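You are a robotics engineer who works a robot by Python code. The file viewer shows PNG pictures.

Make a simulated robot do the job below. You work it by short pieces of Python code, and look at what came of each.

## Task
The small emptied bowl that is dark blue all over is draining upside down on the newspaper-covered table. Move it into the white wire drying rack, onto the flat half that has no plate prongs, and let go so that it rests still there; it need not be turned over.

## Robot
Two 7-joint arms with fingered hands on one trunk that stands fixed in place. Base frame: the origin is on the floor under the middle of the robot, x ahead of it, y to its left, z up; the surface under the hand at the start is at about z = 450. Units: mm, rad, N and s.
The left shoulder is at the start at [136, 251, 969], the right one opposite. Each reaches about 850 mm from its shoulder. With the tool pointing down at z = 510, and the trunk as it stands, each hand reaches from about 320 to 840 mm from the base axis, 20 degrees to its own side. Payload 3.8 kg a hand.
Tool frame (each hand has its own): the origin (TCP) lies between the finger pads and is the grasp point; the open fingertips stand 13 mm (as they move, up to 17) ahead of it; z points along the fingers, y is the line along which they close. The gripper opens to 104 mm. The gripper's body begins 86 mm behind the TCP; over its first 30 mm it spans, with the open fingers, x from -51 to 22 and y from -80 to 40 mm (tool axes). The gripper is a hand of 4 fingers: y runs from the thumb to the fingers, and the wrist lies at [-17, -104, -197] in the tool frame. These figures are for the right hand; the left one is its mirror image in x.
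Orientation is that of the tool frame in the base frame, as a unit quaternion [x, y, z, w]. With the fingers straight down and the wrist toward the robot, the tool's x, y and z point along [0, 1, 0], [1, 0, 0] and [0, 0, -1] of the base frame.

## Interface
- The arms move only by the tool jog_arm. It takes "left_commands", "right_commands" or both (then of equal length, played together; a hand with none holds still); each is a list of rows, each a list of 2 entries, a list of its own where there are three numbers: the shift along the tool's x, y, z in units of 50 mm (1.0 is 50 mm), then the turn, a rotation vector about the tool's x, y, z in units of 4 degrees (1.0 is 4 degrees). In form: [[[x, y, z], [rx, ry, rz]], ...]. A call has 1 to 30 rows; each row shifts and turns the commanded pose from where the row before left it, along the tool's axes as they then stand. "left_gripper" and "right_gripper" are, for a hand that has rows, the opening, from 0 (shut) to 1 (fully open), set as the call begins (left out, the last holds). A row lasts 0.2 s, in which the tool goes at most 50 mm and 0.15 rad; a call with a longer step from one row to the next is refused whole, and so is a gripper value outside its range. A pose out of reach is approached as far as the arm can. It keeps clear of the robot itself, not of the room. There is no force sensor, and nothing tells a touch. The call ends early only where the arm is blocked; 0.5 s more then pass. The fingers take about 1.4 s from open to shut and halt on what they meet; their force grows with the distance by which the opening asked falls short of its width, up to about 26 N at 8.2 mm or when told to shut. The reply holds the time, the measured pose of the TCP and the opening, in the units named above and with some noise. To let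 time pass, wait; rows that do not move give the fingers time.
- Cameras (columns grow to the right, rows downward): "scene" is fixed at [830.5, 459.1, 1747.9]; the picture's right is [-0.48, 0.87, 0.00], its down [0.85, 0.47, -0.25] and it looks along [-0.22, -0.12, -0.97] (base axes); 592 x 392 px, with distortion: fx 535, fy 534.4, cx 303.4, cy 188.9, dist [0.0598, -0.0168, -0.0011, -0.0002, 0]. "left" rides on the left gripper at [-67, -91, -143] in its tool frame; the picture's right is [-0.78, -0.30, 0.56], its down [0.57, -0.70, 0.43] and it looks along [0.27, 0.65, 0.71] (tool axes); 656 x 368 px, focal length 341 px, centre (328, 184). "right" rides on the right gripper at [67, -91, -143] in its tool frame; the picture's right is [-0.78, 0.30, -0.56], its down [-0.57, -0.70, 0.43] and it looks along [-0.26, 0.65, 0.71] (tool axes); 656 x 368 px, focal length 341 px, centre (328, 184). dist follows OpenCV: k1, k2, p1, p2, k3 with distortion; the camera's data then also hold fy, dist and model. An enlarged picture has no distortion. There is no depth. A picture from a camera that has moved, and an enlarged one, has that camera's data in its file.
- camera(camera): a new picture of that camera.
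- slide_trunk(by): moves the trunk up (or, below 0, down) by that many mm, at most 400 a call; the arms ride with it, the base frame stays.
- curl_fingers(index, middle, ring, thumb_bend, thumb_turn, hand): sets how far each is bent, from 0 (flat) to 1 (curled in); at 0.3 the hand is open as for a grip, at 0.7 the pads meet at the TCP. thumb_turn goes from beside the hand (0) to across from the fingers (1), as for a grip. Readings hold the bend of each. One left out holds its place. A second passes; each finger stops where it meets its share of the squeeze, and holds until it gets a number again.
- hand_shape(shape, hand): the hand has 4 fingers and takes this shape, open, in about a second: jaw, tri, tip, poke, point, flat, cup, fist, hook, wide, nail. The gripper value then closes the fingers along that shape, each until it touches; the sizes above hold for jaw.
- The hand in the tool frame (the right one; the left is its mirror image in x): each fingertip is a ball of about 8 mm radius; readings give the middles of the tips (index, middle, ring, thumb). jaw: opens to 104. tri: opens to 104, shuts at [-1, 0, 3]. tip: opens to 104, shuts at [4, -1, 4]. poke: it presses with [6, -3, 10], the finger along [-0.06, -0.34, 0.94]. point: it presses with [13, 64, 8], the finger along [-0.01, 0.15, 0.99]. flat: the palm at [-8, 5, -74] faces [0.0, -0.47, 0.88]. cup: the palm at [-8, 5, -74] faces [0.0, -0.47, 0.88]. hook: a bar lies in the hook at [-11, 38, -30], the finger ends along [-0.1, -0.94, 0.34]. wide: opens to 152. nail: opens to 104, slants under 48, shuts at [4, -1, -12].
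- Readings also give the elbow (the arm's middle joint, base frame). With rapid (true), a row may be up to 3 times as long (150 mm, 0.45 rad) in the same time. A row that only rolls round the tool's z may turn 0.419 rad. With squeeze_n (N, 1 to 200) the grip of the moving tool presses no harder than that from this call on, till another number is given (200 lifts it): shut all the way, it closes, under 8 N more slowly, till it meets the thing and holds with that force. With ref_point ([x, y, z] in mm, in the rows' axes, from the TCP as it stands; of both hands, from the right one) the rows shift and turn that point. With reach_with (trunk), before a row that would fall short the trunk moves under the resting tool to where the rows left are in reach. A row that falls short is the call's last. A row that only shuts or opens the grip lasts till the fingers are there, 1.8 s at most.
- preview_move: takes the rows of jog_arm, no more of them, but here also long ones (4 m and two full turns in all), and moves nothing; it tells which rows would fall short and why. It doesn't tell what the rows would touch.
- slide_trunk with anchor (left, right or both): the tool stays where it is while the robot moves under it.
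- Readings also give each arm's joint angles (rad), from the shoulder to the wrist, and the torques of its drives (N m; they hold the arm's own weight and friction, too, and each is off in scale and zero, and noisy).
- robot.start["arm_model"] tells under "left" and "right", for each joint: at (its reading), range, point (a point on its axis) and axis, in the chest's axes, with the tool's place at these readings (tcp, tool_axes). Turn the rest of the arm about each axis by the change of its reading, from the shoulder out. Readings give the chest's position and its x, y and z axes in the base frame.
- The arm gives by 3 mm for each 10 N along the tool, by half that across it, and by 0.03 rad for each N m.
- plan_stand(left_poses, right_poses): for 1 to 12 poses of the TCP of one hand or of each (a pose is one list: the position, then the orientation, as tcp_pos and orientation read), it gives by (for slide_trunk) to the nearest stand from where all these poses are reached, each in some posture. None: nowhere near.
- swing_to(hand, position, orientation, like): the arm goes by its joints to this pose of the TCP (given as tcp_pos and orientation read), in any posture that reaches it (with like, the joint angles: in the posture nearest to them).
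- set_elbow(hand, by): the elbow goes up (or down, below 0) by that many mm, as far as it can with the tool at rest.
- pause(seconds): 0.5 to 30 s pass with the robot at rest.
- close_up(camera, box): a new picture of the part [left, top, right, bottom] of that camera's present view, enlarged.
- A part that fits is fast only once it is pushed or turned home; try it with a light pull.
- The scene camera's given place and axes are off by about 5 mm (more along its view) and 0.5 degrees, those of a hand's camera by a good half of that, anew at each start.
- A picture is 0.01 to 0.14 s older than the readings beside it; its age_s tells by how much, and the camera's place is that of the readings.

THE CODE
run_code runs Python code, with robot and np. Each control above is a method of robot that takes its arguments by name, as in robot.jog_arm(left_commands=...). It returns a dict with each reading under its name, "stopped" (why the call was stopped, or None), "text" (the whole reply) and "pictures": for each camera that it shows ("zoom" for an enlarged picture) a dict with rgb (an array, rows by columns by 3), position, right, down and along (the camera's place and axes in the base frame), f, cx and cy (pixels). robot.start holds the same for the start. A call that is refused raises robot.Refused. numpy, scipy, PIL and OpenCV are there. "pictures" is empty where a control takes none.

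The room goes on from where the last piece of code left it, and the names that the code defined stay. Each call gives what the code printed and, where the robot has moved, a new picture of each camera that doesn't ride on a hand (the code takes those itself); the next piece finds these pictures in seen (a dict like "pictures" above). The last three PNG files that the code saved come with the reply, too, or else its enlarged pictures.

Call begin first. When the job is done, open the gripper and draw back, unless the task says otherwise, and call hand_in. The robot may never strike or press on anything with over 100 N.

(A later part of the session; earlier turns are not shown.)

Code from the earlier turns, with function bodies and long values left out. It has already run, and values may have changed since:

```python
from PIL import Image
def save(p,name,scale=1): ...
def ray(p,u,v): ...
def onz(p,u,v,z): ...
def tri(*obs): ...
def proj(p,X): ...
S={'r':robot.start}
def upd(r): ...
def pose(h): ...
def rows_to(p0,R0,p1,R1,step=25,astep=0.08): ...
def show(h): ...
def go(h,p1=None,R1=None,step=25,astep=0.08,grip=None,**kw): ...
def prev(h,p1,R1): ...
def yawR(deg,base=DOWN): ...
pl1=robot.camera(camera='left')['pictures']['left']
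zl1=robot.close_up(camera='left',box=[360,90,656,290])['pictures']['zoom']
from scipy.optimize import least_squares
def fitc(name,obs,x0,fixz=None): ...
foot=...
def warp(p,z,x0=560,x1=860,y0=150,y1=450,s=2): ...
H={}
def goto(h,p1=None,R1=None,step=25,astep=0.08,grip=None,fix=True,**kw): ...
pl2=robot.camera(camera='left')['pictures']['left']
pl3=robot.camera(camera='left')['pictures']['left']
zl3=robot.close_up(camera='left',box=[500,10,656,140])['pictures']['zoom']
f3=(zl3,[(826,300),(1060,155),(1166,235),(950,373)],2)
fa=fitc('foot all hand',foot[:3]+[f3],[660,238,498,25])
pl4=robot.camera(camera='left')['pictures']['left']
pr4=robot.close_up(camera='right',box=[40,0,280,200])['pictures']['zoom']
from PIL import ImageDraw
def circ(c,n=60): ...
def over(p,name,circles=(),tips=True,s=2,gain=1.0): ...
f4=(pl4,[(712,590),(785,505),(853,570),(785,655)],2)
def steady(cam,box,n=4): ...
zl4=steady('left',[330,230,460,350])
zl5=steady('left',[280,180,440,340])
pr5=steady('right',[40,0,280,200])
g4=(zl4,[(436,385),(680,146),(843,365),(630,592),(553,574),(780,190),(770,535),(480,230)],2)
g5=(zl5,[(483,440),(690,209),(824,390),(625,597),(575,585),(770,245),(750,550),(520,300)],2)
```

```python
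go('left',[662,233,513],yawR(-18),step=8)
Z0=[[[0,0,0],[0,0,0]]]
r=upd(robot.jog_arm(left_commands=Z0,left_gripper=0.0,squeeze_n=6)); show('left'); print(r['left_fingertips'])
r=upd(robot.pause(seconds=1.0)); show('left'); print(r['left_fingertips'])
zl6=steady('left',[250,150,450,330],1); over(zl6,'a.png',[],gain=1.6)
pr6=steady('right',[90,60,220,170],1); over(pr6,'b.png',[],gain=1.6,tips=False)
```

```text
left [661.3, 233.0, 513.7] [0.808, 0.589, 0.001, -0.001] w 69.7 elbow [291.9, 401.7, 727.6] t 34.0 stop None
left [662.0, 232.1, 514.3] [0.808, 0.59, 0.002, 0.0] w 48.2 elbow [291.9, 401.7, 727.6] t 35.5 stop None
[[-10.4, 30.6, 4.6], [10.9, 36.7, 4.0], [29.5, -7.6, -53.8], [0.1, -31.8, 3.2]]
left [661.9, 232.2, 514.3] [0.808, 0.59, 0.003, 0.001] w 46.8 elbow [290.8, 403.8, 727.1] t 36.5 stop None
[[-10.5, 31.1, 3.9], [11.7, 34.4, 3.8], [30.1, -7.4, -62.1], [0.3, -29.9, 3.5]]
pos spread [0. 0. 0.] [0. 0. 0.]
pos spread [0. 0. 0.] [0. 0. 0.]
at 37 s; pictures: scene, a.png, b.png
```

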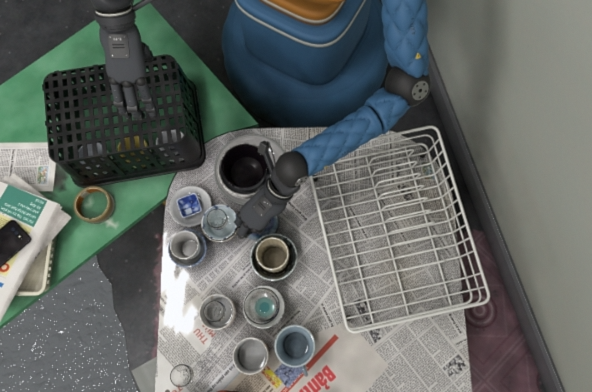

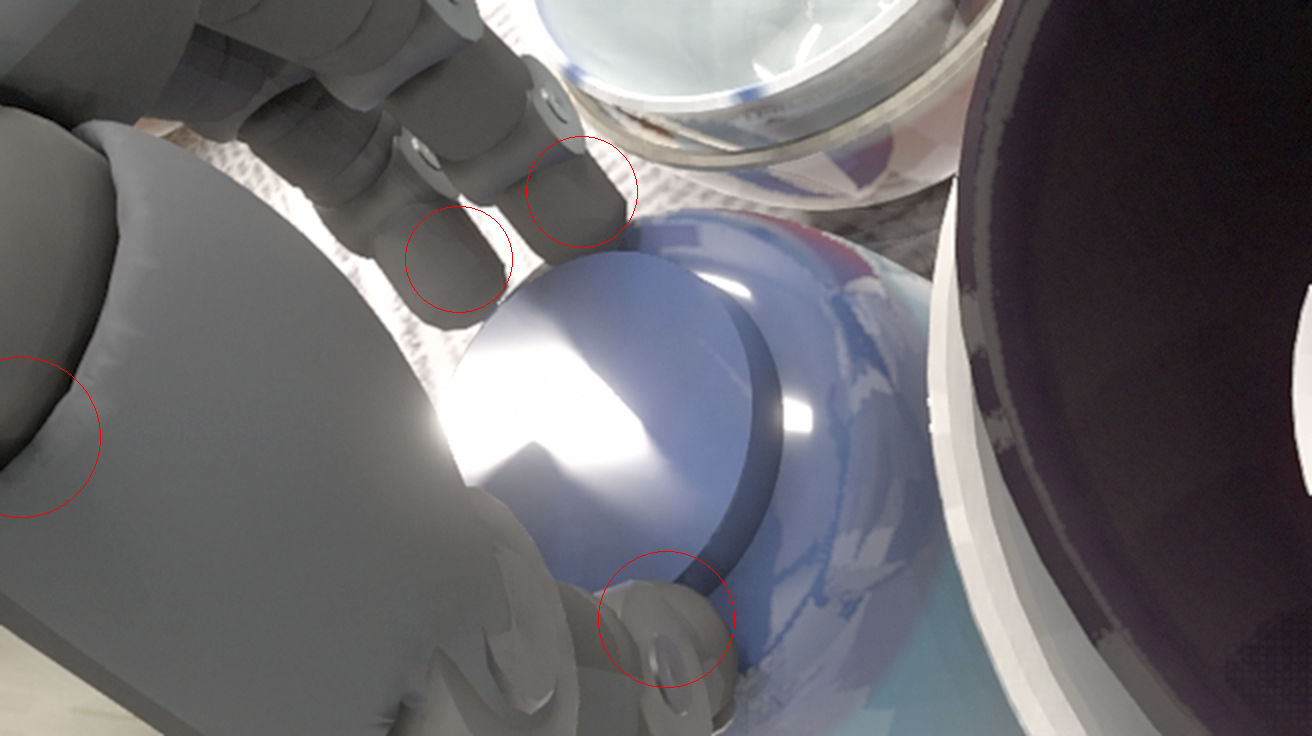

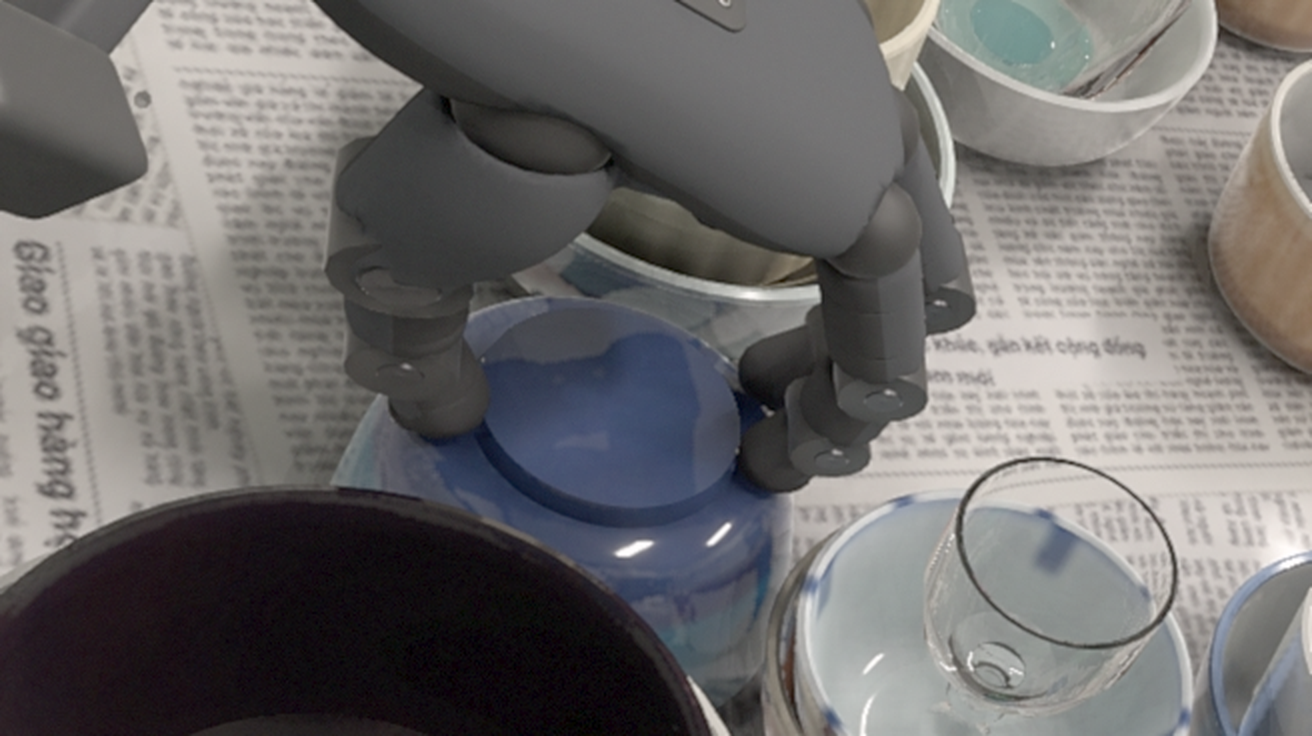

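```python
r=upd(robot.jog_arm(left_commands=Z0,left_gripper=0.0,squeeze_n=10)); show('left'); print(r['left_fingertips'])
p,R=pose('left')
go('left',[652,249.5,p[2]],yawR(-28),step=4,astep=0.04); print(S['r']['left_fingertips'])
zl7=steady('left',[200,100,656,368],1); over(zl7,'a.png',[],gain=1.6,tips=False)
pr7=steady('right',[50,20,250,180],1); over(pr7,'b.png',[],gain=1.6,tips=False)
```

```text
left [661.9, 232.2, 514.3] [0.808, 0.589, 0.003, 0.002] w 46.5 elbow [290.7, 402.9, 728.9] t 37.0 stop None
[[-10.5, 31.1, 3.9], [11.7, 34.4, 3.8], [30.3, -5.1, -64.0], [0.3, -29.9, 3.5]]
left [652.5, 251.1, 517.7] [0.856, 0.517, -0.001, 0.004] w 42.0 elbow [285.8, 426.2, 743.6] t 38.5 stop None
[[-9.7, 30.1, 3.6], [11.0, 29.9, 3.2], [29.6, -5.5, -63.0], [1.2, -26.7, 3.1]]
pos spread [0. 0. 0.] [0. 0. 0.]
pos spread [0. 0. 0.] [0. 0. 0.]
at 38 s; pictures: scene, a.png, b.png
```

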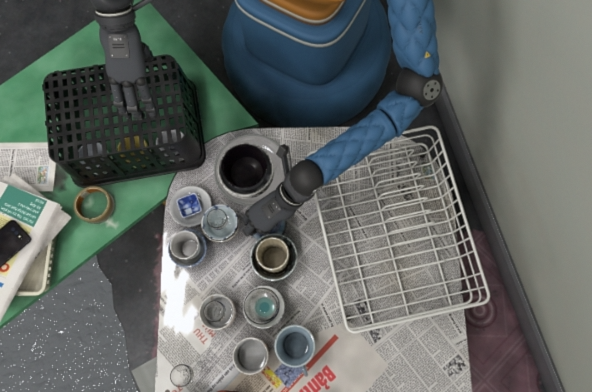

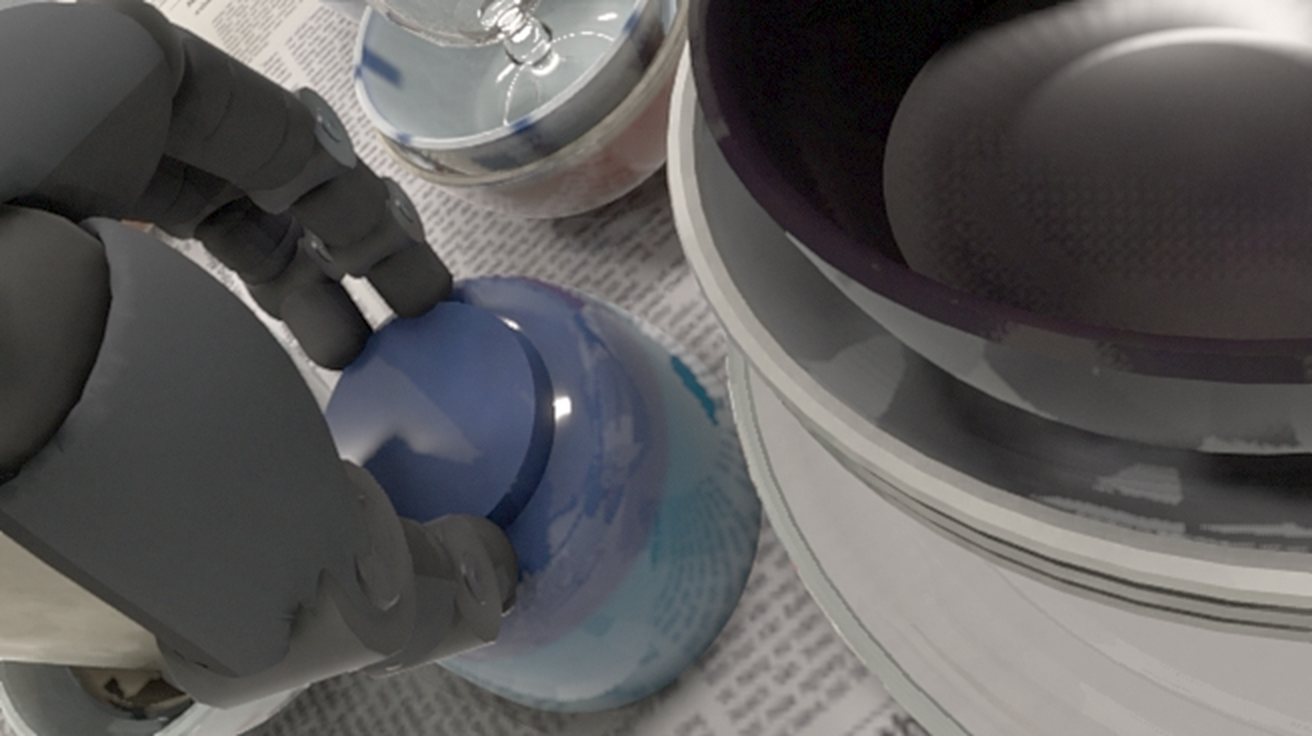

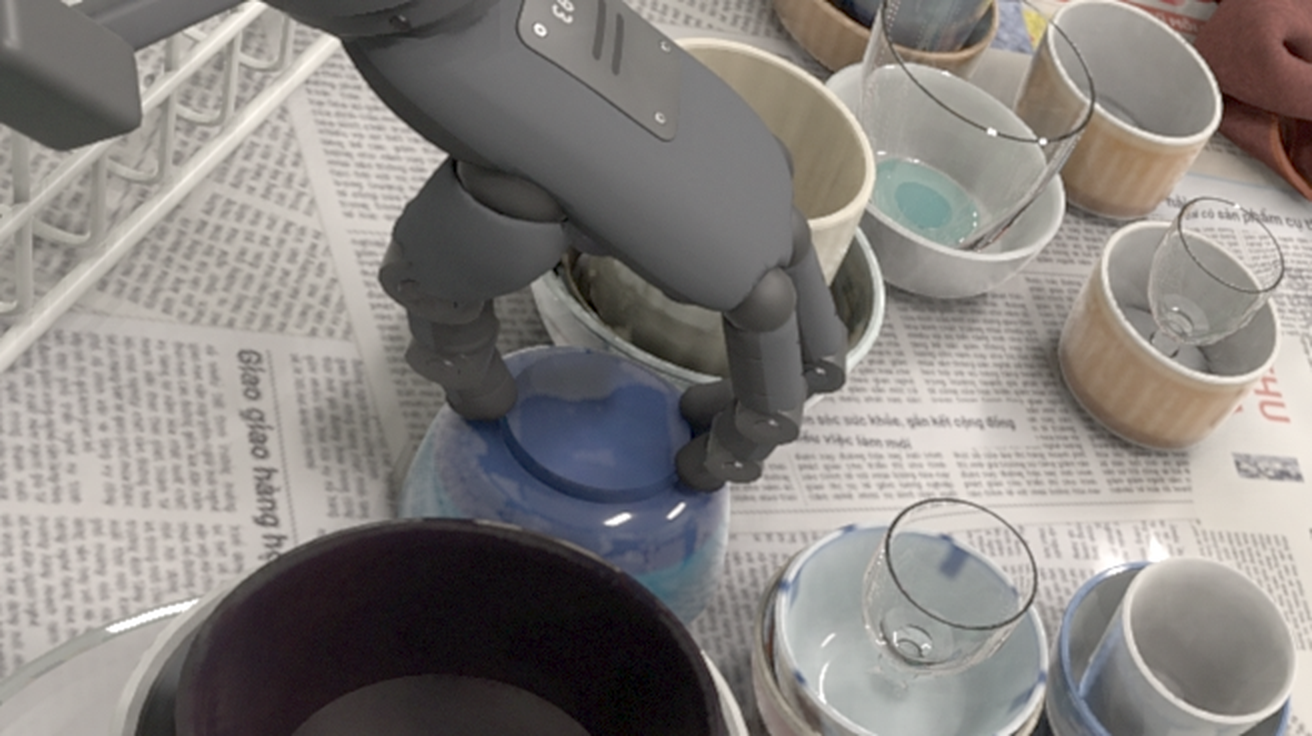

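```python
r=upd(robot.jog_arm(left_commands=Z0,left_gripper=0.6,squeeze_n=6)); show('left')
g7=(zl7,[(440,301),(500,320),(534,405),(485,515),(345,372)],2)
def fitr(name,obs,r=24.5,x0=(650,250,511)):
    def res(x):
        return np.array([np.hypot(*(onz(p,u/s,v/s,x[2])[:2]-x[:2]))-r for p,pts,s in obs for u,v in pts])
    o=least_squares(res,x0);print(name,o.x.round(1),np.sqrt(np.mean(o.fun**2)).round(2));return o.x
c=fitc('foot',[g7],[650,250,511,24.5],fixz=511.5)
go('left',[c[0],c[1],512],yawR(-28),step=4)
r=upd(robot.jog_arm(left_commands=Z0,left_gripper=0.42,squeeze_n=6)); show('left'); print(r['left_fingertips'])
zl7=steady('left',[200,100,656,368],1); over(zl7,'a.png',[],gain=1.6,tips=False)
```

```text
left [652.9, 251.9, 514.2] [0.858, 0.514, -0.002, -0.002] w 62.0 elbow [288.2, 425.9, 742.8] t 40.0 stop None
foot [655.6 250.8 511.5  24.6] rms 0.1
left [654.7, 250.5, 510.1] [0.858, 0.513, -0.001, -0.001] w 62.0 elbow [294.2, 424.7, 741.1] t 40.5 stop None
left [654.8, 250.1, 512.6] [0.858, 0.514, -0.002, -0.001] w 55.3 elbow [294.2, 424.7, 741.1] t 41.6 stop None
[[-10.6, 37.6, 3.2], [10.8, 35.8, 4.1], [29.8, -7.0, -58.5], [0.3, -34.2, 2.6]]
pos spread [0. 0. 0.] [0. 0. 0.]
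at 42 s; pictures: scene, a.png
```

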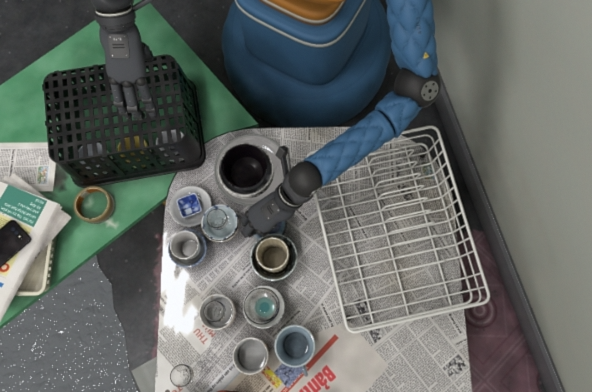

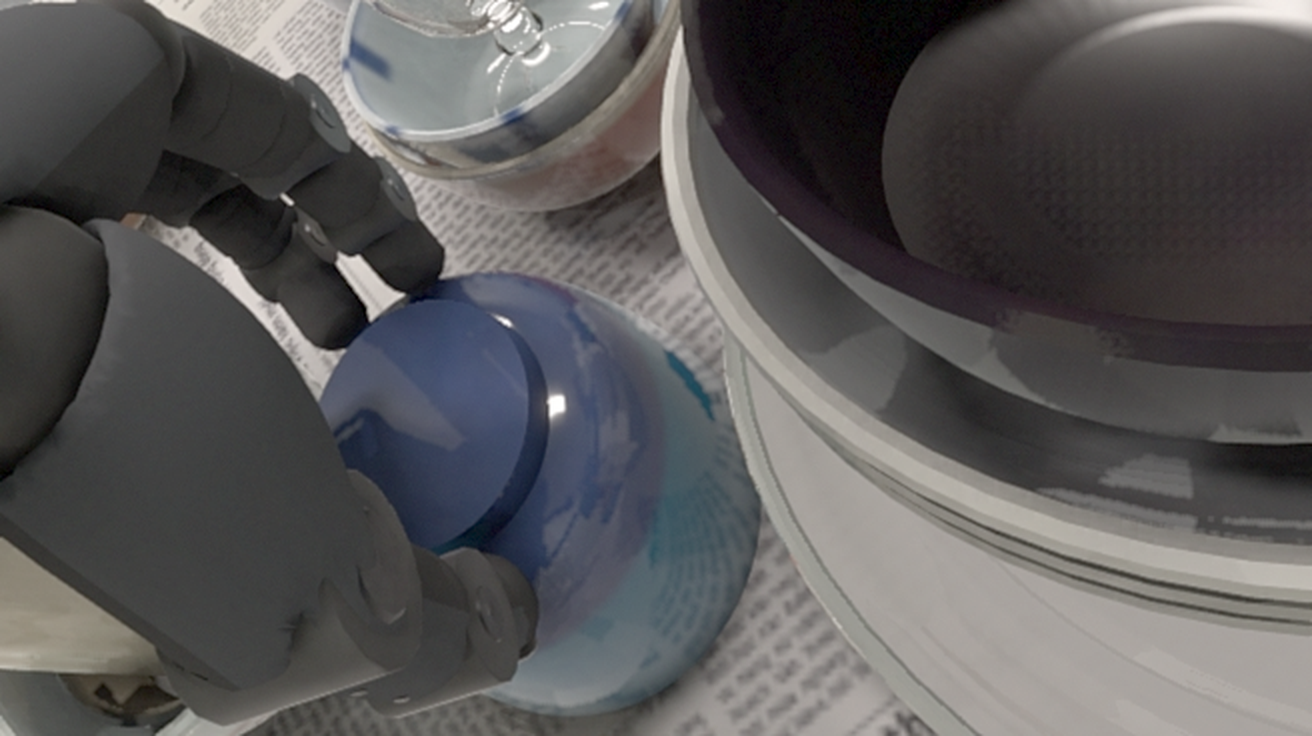

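```python
p,R=pose('left')
go('left',[p[0],p[1],p[2]+1.5],None,step=4)
p,R=pose('left')
go('left',[631,272,p[2]],yawR(-50),step=3.5,astep=0.045); print(S['r']['left_fingertips'])
zl8=steady('left',[200,100,656,368],1); over(zl8,'a.png',[],gain=1.6,tips=False)
pr8=steady('right',[30,20,250,180],1); over(pr8,'b.png',[],gain=1.6,tips=False)
```

```text
left [655.9, 250.8, 513.7] [0.858, 0.514, -0.002, -0.002] w 51.1 elbow [292.7, 427.5, 744.3] t 42.3 stop None
left [632.1, 270.4, 515.6] [0.938, 0.347, 0.003, 0.003] w 49.4 elbow [288.6, 447.4, 764.2] t 44.6 stop None
[[-9.9, 34.2, 4.0], [11.0, 34.9, 3.3], [30.3, -6.4, -62.3], [0.1, -29.9, 2.7]]
pos spread [0. 0. 0.] [0. 0. 0.]
pos spread [0. 0. 0.] [0. 0. 0.]
at 45 s; pictures: scene, a.png, b.png
```

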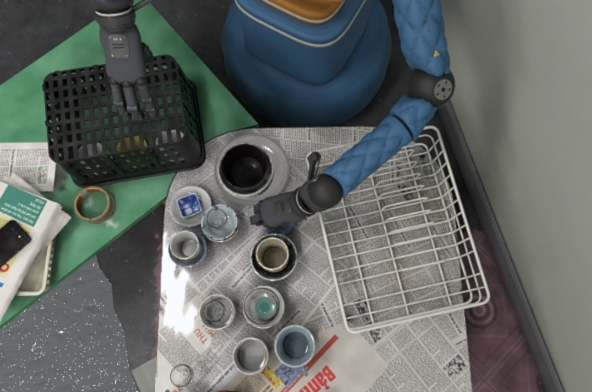

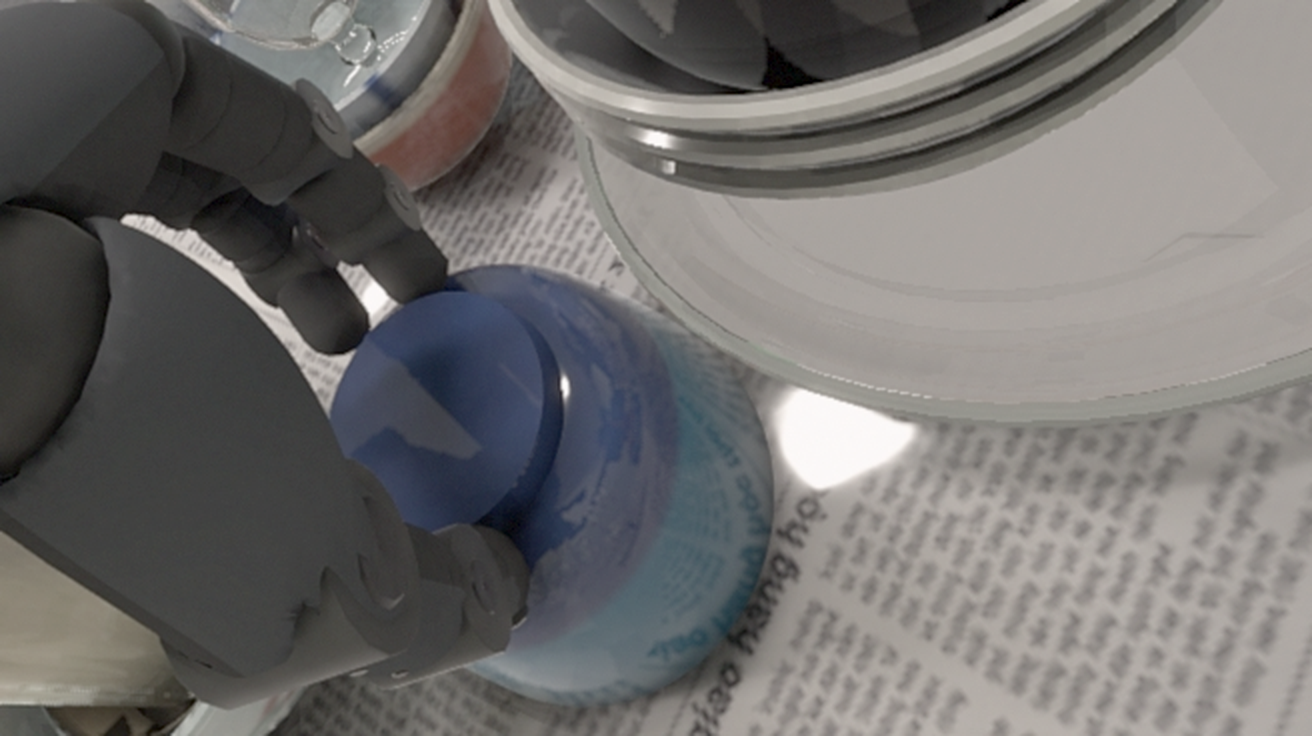

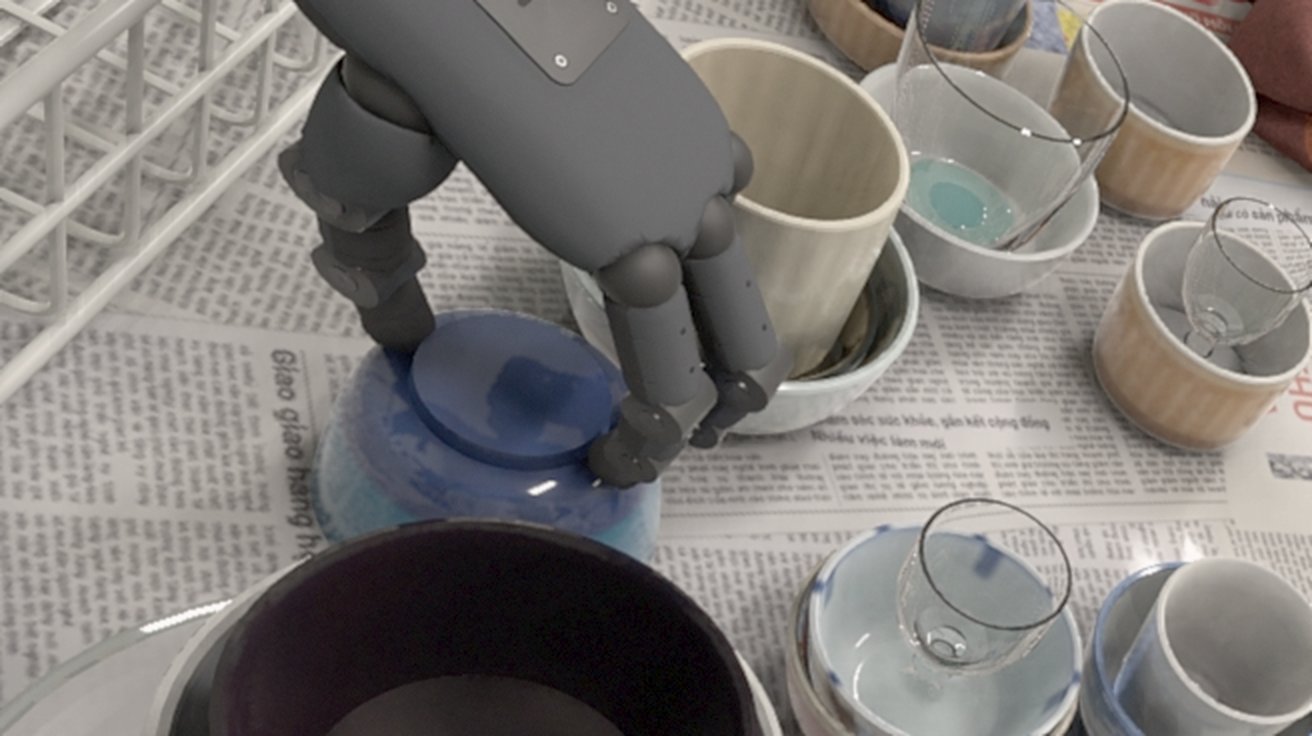

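```python
r=upd(robot.jog_arm(left_commands=Z0,left_gripper=0.65)); show('left')
p,R=pose('left')
go('left',[p[0],p[1],610],yawR(-50),step=15)
upd(robot.hand_shape(shape='jaw',hand='left'))
go('left',[631,271,600],yawR(-58),step=15,grip=1.0)
print(S['r']['left_fingertips'])
pl9=robot.camera(camera='left')['pictures']['left']; over(pl9,'a.png',[],gain=1.4,tips=False)
zl9=steady('left',[280,190,500,368],1); over(zl9,'b.png',[],gain=1.6,tips=False)
pr9=steady('right',[0,0,260,190],1); over(pr9,'c.png',[],gain=1.6,tips=False)
```

```text
left [629.8, 272.4, 512.7] [0.939, 0.343, 0.001, 0.003] w 69.6 elbow [287.3, 447.7, 760.9] t 45.6 stop None
left [629.6, 271.7, 610.0] [0.939, 0.343, 0.001, -0.003] w 68.9 elbow [292.1, 472.4, 794.8] t 47.4 stop None
left [630.0, 270.5, 601.5] [0.961, 0.276, 0.0, 0.002] w 101.4 elbow [301.5, 462.7, 793.1] t 49.1 stop None
[[-12.4, 59.3, 3.5], [11.8, 59.0, 3.4], [35.3, 60.2, -0.4], [-0.6, -59.2, 0.9]]
pos spread [0. 0. 0.] [0. 0. 0.]
pos spread [0. 0. 0.] [0. 0. 0.]
at 49 s; pictures: scene, a.png, b.png, c.png
```

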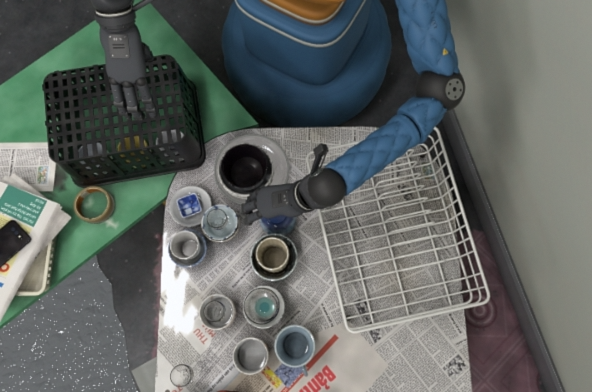

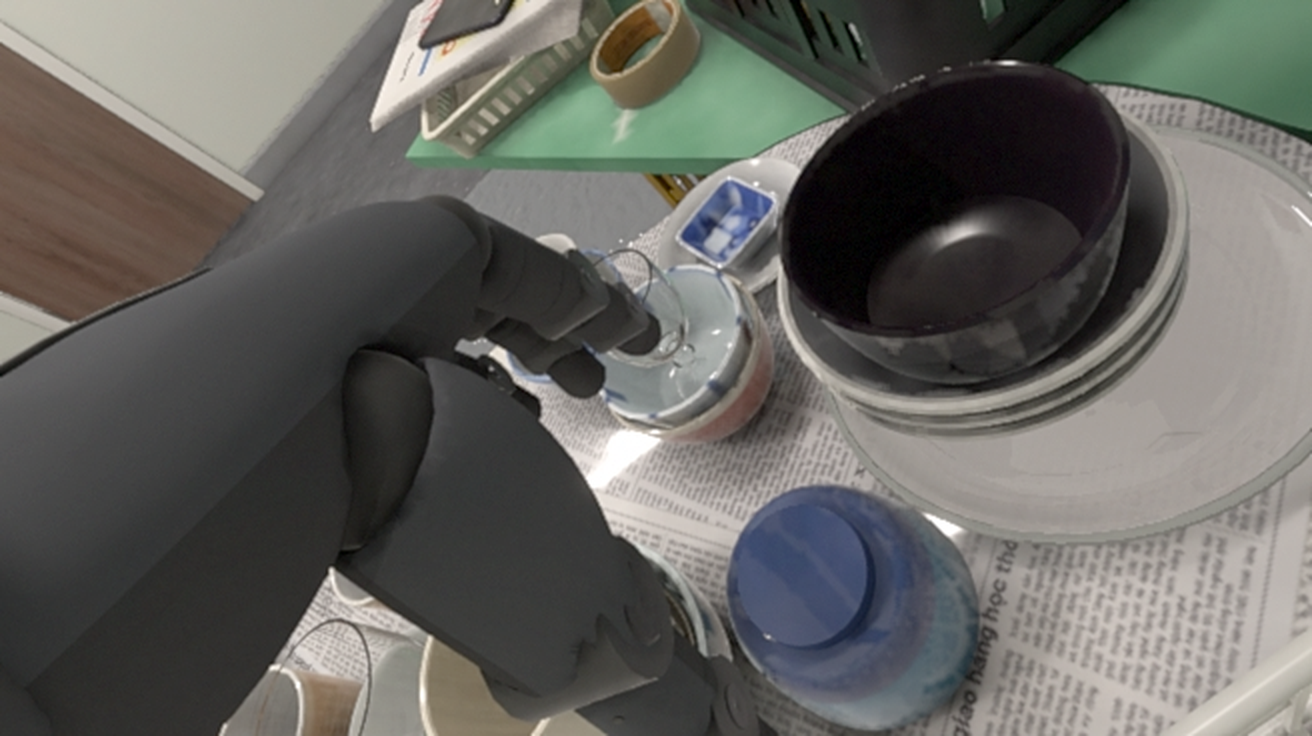

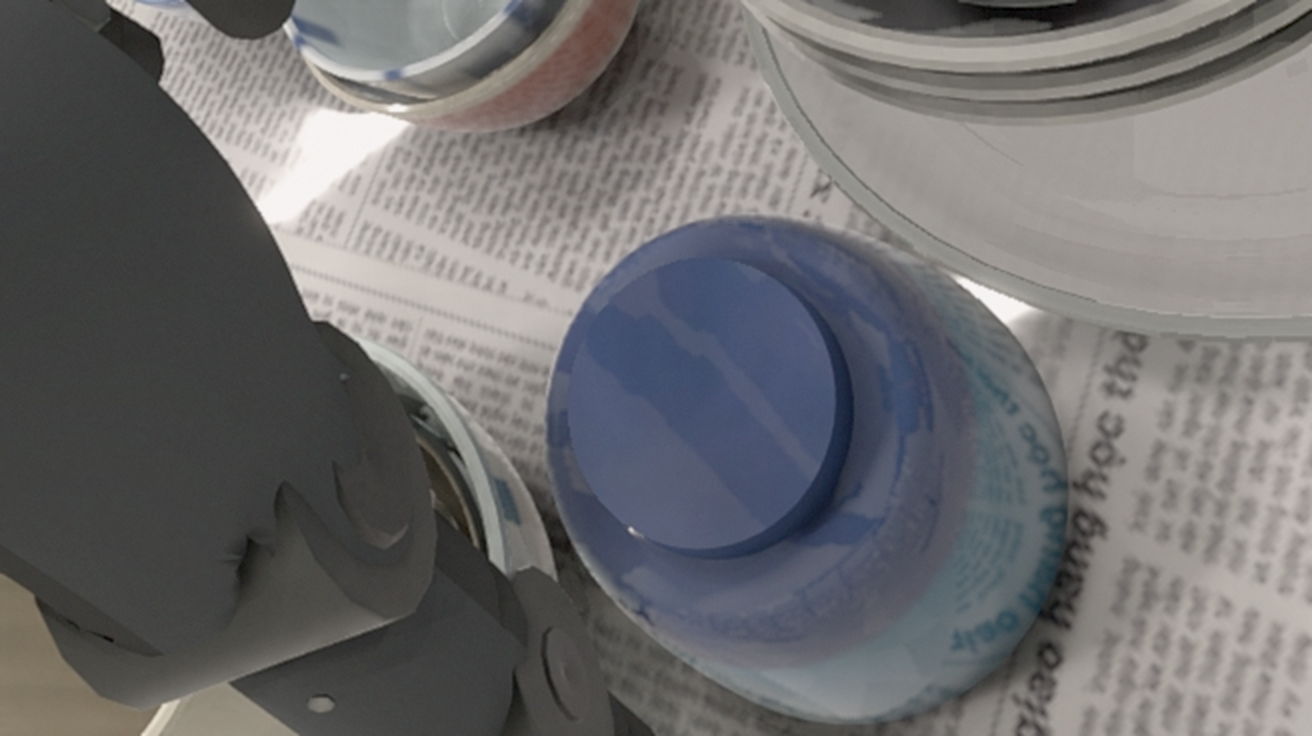

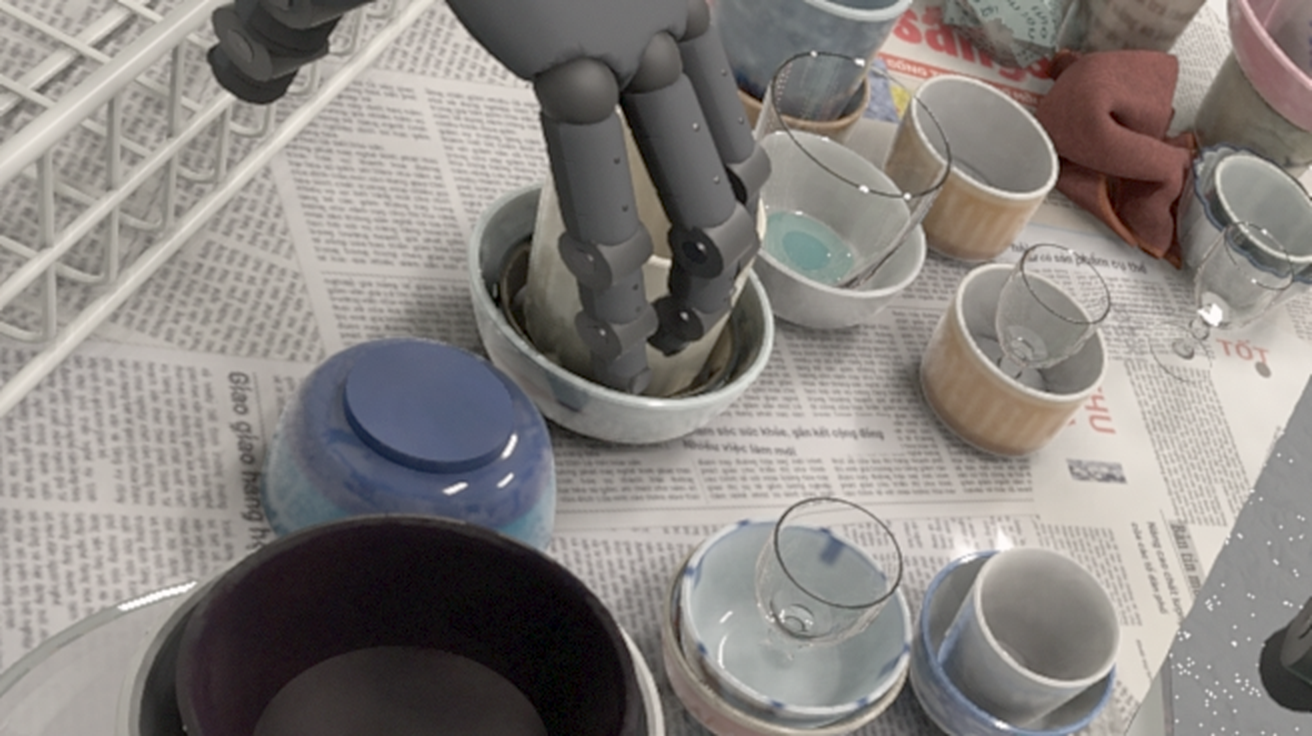

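```python
g9=(zl9,[(569,420),(715,257),(835,400),(700,549),(633,532),(800,305),(800,500),(600,320)],2)
b=fitr('foot9',[g9]); b2=fitc('foot9',[g9],[630,270,511,24.5],fixz=511)
for z in (442,446,450): fitc('rim',[(zl9,[(1068,500),(1040,620),(960,695),(860,722),(780,710),(1040,390)],2)],[630,270,450,46],fixz=z)
L={}
L['cupbowl']=fitc('cupbowl',[(zl1,[(633,440),(470,618),(305,490),(520,305)],2),(zl3,[(142,540),(350,700),(718,430),(600,290),(640,595)],2),(zl4,[(340,430),(230,165),(70,112),(300,270)],2),(zl9,[(495,490),(430,380)],2)],[720,317,500,55])
L['cup']=fitc('cup',[(zl1,[(281,410),(410,274),(511,360),(375,495)],2),(zl3,[(154,360),(430,150),(564,240),(290,457)],2),(pl9,[(420,690),(450,736)],2)],[720,317,550,38])
L['plate']=fitc('plate',[(zl1,[(957,640),(1005,485)],2),(pl1,[(1120,530),(1250,720)],2),(pl9,[(1075,543),(830,410),(900,490),(1290,478),(1200,130)],2),(zl8,[(578,150),(1080,422),(740,355)],2)],[550,160,470,93])
L['grey']=fitc('grey',[(zl1,[(1011,490),(1250,258),(1130,720)],2),(pl9,[(778,290),(930,415),(1188,215)],2),(pl4,[(932,540),(1000,400),(980,700)],2)],[560,160,520,65])
L['bw2']=fitc('bw2',[(zl1,[(745,225),(1114,190),(920,343)],2),(zl3,[(772,40),(950,153),(1250,50)],2),(zl5,[(590,20),(790,126),(1000,40)],2)],[711,161,480,47])
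L['black']=H['black']
for yaw in (-55,-60,-65):
    R=yawR(yaw); print(yaw,{k:R.inv().apply(np.r_[c[:2]-b2[:2],0])[:2].round().tolist() for k,c in L.items()})
for z in (572,578,584):
    print(z,[onz(q,u/2,v/2,z)[:2].round(1) for q,u,v in [(pl3,700,326),(pl3,1300,294),(pl2,1300,462),(pl9,1240,690),(pl1,665,580),(pl1,990,732)]])
```

```text
foot9 [543.3 295.9 743.9] 0.0
foot9 [630.  269.  511.   24.4] rms 0.3
rim [630.5 270.  442.   45.7] rms 0.3
rim [629.1 270.6 446.   45.1] rms 0.3
rim [627.7 271.1 450.   44.5] rms 0.3
cupbowl [719.  313.7 502.   55.4] rms 1.2
cup [719.7 312.6 558.5  36.4] rms 2.2
plate [550.7 152.6 470.3  93.6] rms 0.9
grey [572.1 153.  529.2  66.6] rms 0.8
bw2 [711.7 158.3 492.8  46.4] rms 1.1
-55 {'cupbowl': [99.0, 14.0], 'cup': [99.0, 16.0], 'plate': [-132.0, 50.0], 'grey': [-114.0, 62.0], 'bw2': [3.0, 137.0], 'black': [-116.0, 66.0]}
-60 {'cupbowl': [99.0, 6.0], 'cup': [100.0, 7.0], 'plate': [-127.0, 61.0], 'grey': [-108.0, 71.0], 'bw2': [15.0, 137.0], 'black': [-110.0, 76.0]}
-65 {'cupbowl': [100.0, -3.0], 'cup': [100.0, -2.0], 'plate': [-121.0, 72.0], 'grey': [-101.0, 81.0], 'bw2': [27.0, 135.0], 'black': [-103.0, 85.0]}
572 [array([739.2, 494.1]), array([544.2, 324.7]), array([578. , 349.6]), array([515.5, 296.3]), array([661.3, 430. ]), array([539.6, 321.4])]
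578 [array([733.4, 493.6]), array([542.4, 327.7]), array([576.1, 350.7]), array([515.9, 296.8]), array([658.3, 426.9]), array([539. , 320.4])]
584 [array([727.6, 493.1]), array([540.7, 330.7]), array([574.2, 351.8]), array([516.2, 297.4]), array([655.3, 423.9]), array([538.4, 319.5])]
at 49 s; pictures: none, as the robot has not moved
```

```python
RG=yawR(-60); G=np.r_[np.array([630,269.3])+RG.apply([-2.5,0,0])[:2],474]
goto('left',[G[0],G[1],560],RG,step=10)
goto('left',[G[0],G[1],505],RG,step=8)
pl10=robot.camera(camera='left')['pictures']['left']; over(pl10,'a.png',[],gain=1.4,tips=False)
pr10=steady('right',[0,0,260,190],1); over(pr10,'b.png',[],gain=1.6,tips=False)
zs10=steady('scene',[220,140,380,290],1); over(zs10,'c.png',[],gain=1.3,tips=False)
```

```text
left [629.2, 267.8, 559.0] [0.966, 0.258, 0.0, 0.002] w 101.3 elbow [299.6, 451.3, 778.9] t 50.6 stop None
left [627.7, 268.4, 558.9] [0.966, 0.258, -0.002, -0.002] w 101.3 elbow [301.1, 454.1, 777.5] t 51.1 stop None
left [627.4, 268.6, 507.5] [0.966, 0.259, 0.003, 0.0] w 101.3 elbow [300.4, 438.7, 764.1] t 53.0 stop None
left [629.8, 266.3, 504.8] [0.966, 0.258, -0.001, 0.003] w 101.3 elbow [301.1, 434.2, 759.2] t 53.6 stop None
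pos spread [0. 0. 0.] [0. 0. 0.]
pos spread [0. 0. 0.] [0. 0. 0.]
at 54 s; pictures: scene, a.png, b.png, c.png
```

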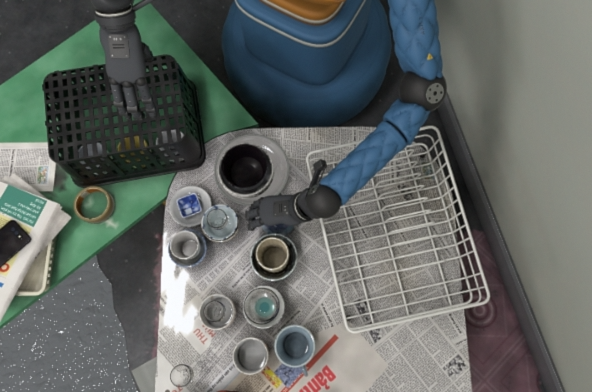

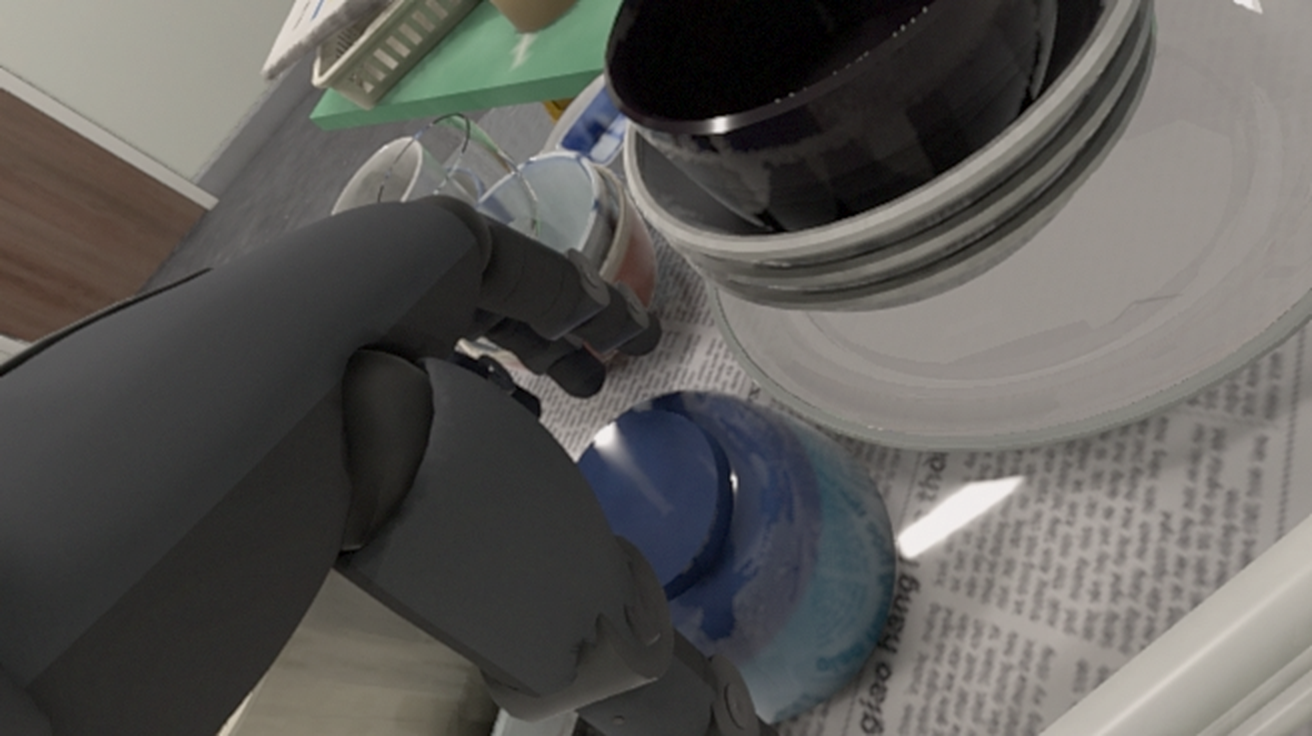

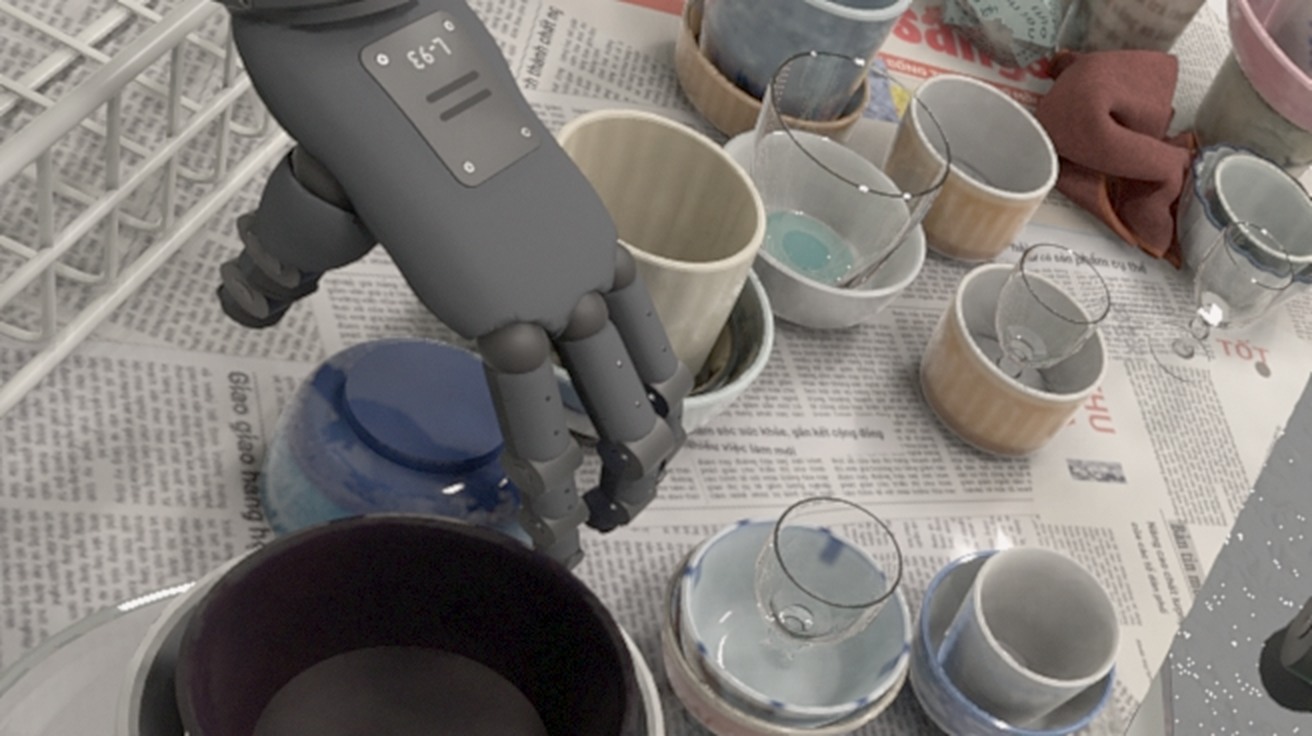

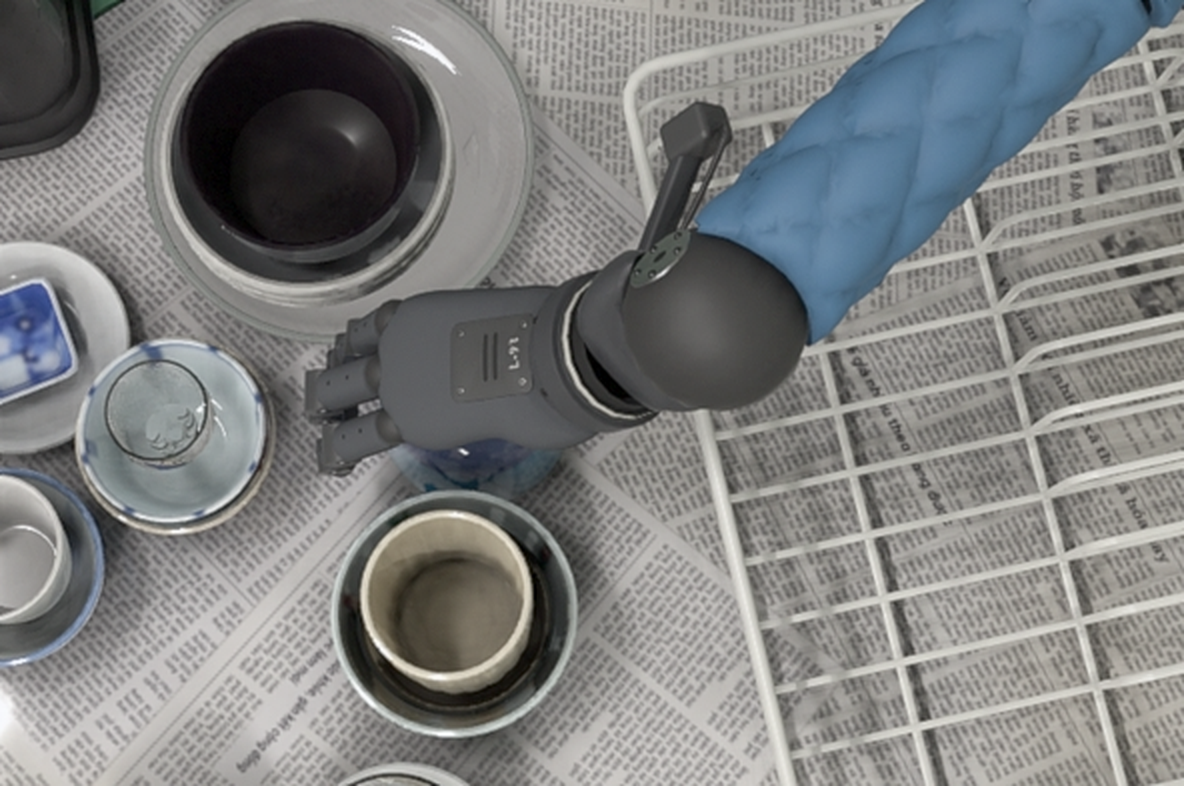

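```python
n=np.array([0.669,-0.743])
for z in (576,580,584,588,592):
    print(z,[round(float((onz(q,u/2,v/2,z)[:2]-[539,321])@n),1) for q,u,v in [(pl10,1085,736),(pl10,1312,570),(pl3,1300,294),(pl2,1300,462),(pl9,1240,690),(pl1,990,732)]])
print(pl10['position'])
fitc('foot10',[(pl10,[(650,410),(716,490),(690,565),(600,430),(700,440)],2)],[630,270,511,24.5],fixz=511)
```

```text
576 [2.9, 1.9, -1.6, 3.5, 2.5, 0.3]
580 [2.6, 1.7, -3.8, 2.1, 2.4, 0.5]
584 [2.3, 1.4, -6.1, 0.7, 2.3, 0.7]
588 [2.0, 1.2, -8.3, -0.7, 2.2, 0.9]
592 [1.7, 0.9, -10.6, -2.1, 2.0, 1.1]
[525.6 312.6 647.6]
foot10 [634.  268.6 511.   26.1] rms 0.3
at 54 s; pictures: none, as the robot has not moved
```

```python
go('left',[G[0]+0.5,G[1],475],RG,step=6)
pl11=robot.camera(camera='left')['pictures']['left']; over(pl11,'a.png',[],gain=1.4,tips=False)
r=upd(robot.jog_arm(left_commands=Z0,left_gripper=0.0,squeeze_n=14)); show('left'); print(r['left_fingertips'])
r=upd(robot.pause(seconds=1.0)); show('left'); print(r['left_fingertips'],r['left_joint torques'])
pl12=robot.camera(camera='left')['pictures']['left']; over(pl12,'b.png',[],gain=1.4,tips=False)
pr12=steady('right',[30,20,230,180],1); over(pr12,'c.png',[],gain=1.6,tips=False)
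```

```text
left [627.0, 268.9, 473.7] [0.965, 0.261, 0.0, -0.002] w 101.3 elbow [302.0, 428.0, 754.4] t 55.1 stop None
left [626.7, 268.6, 473.8] [0.965, 0.261, -0.001, -0.004] w 82.4 elbow [302.0, 428.0, 754.4] t 57.0 stop None
[[-10.6, 49.4, 4.9], [11.1, 49.5, 4.0], [32.7, 44.4, 0.2], [0.0, -43.7, 4.1]]
left [626.8, 268.5, 473.8] [0.965, 0.261, -0.001, -0.004] w 82.4 elbow [302.0, 428.0, 754.4] t 58.0 stop None
[[-10.6, 49.4, 4.9], [11.1, 49.5, 4.0], [33.1, 44.2, 0.6], [0.0, -43.7, 4.1]] [13.74, 4.5, 5.35, 4.02, 0.67, 0.52, 0.06]
pos spread [0. 0. 0.] [0. 0. 0.]
at 58 s; pictures: scene, a.png, b.png, c.png
```

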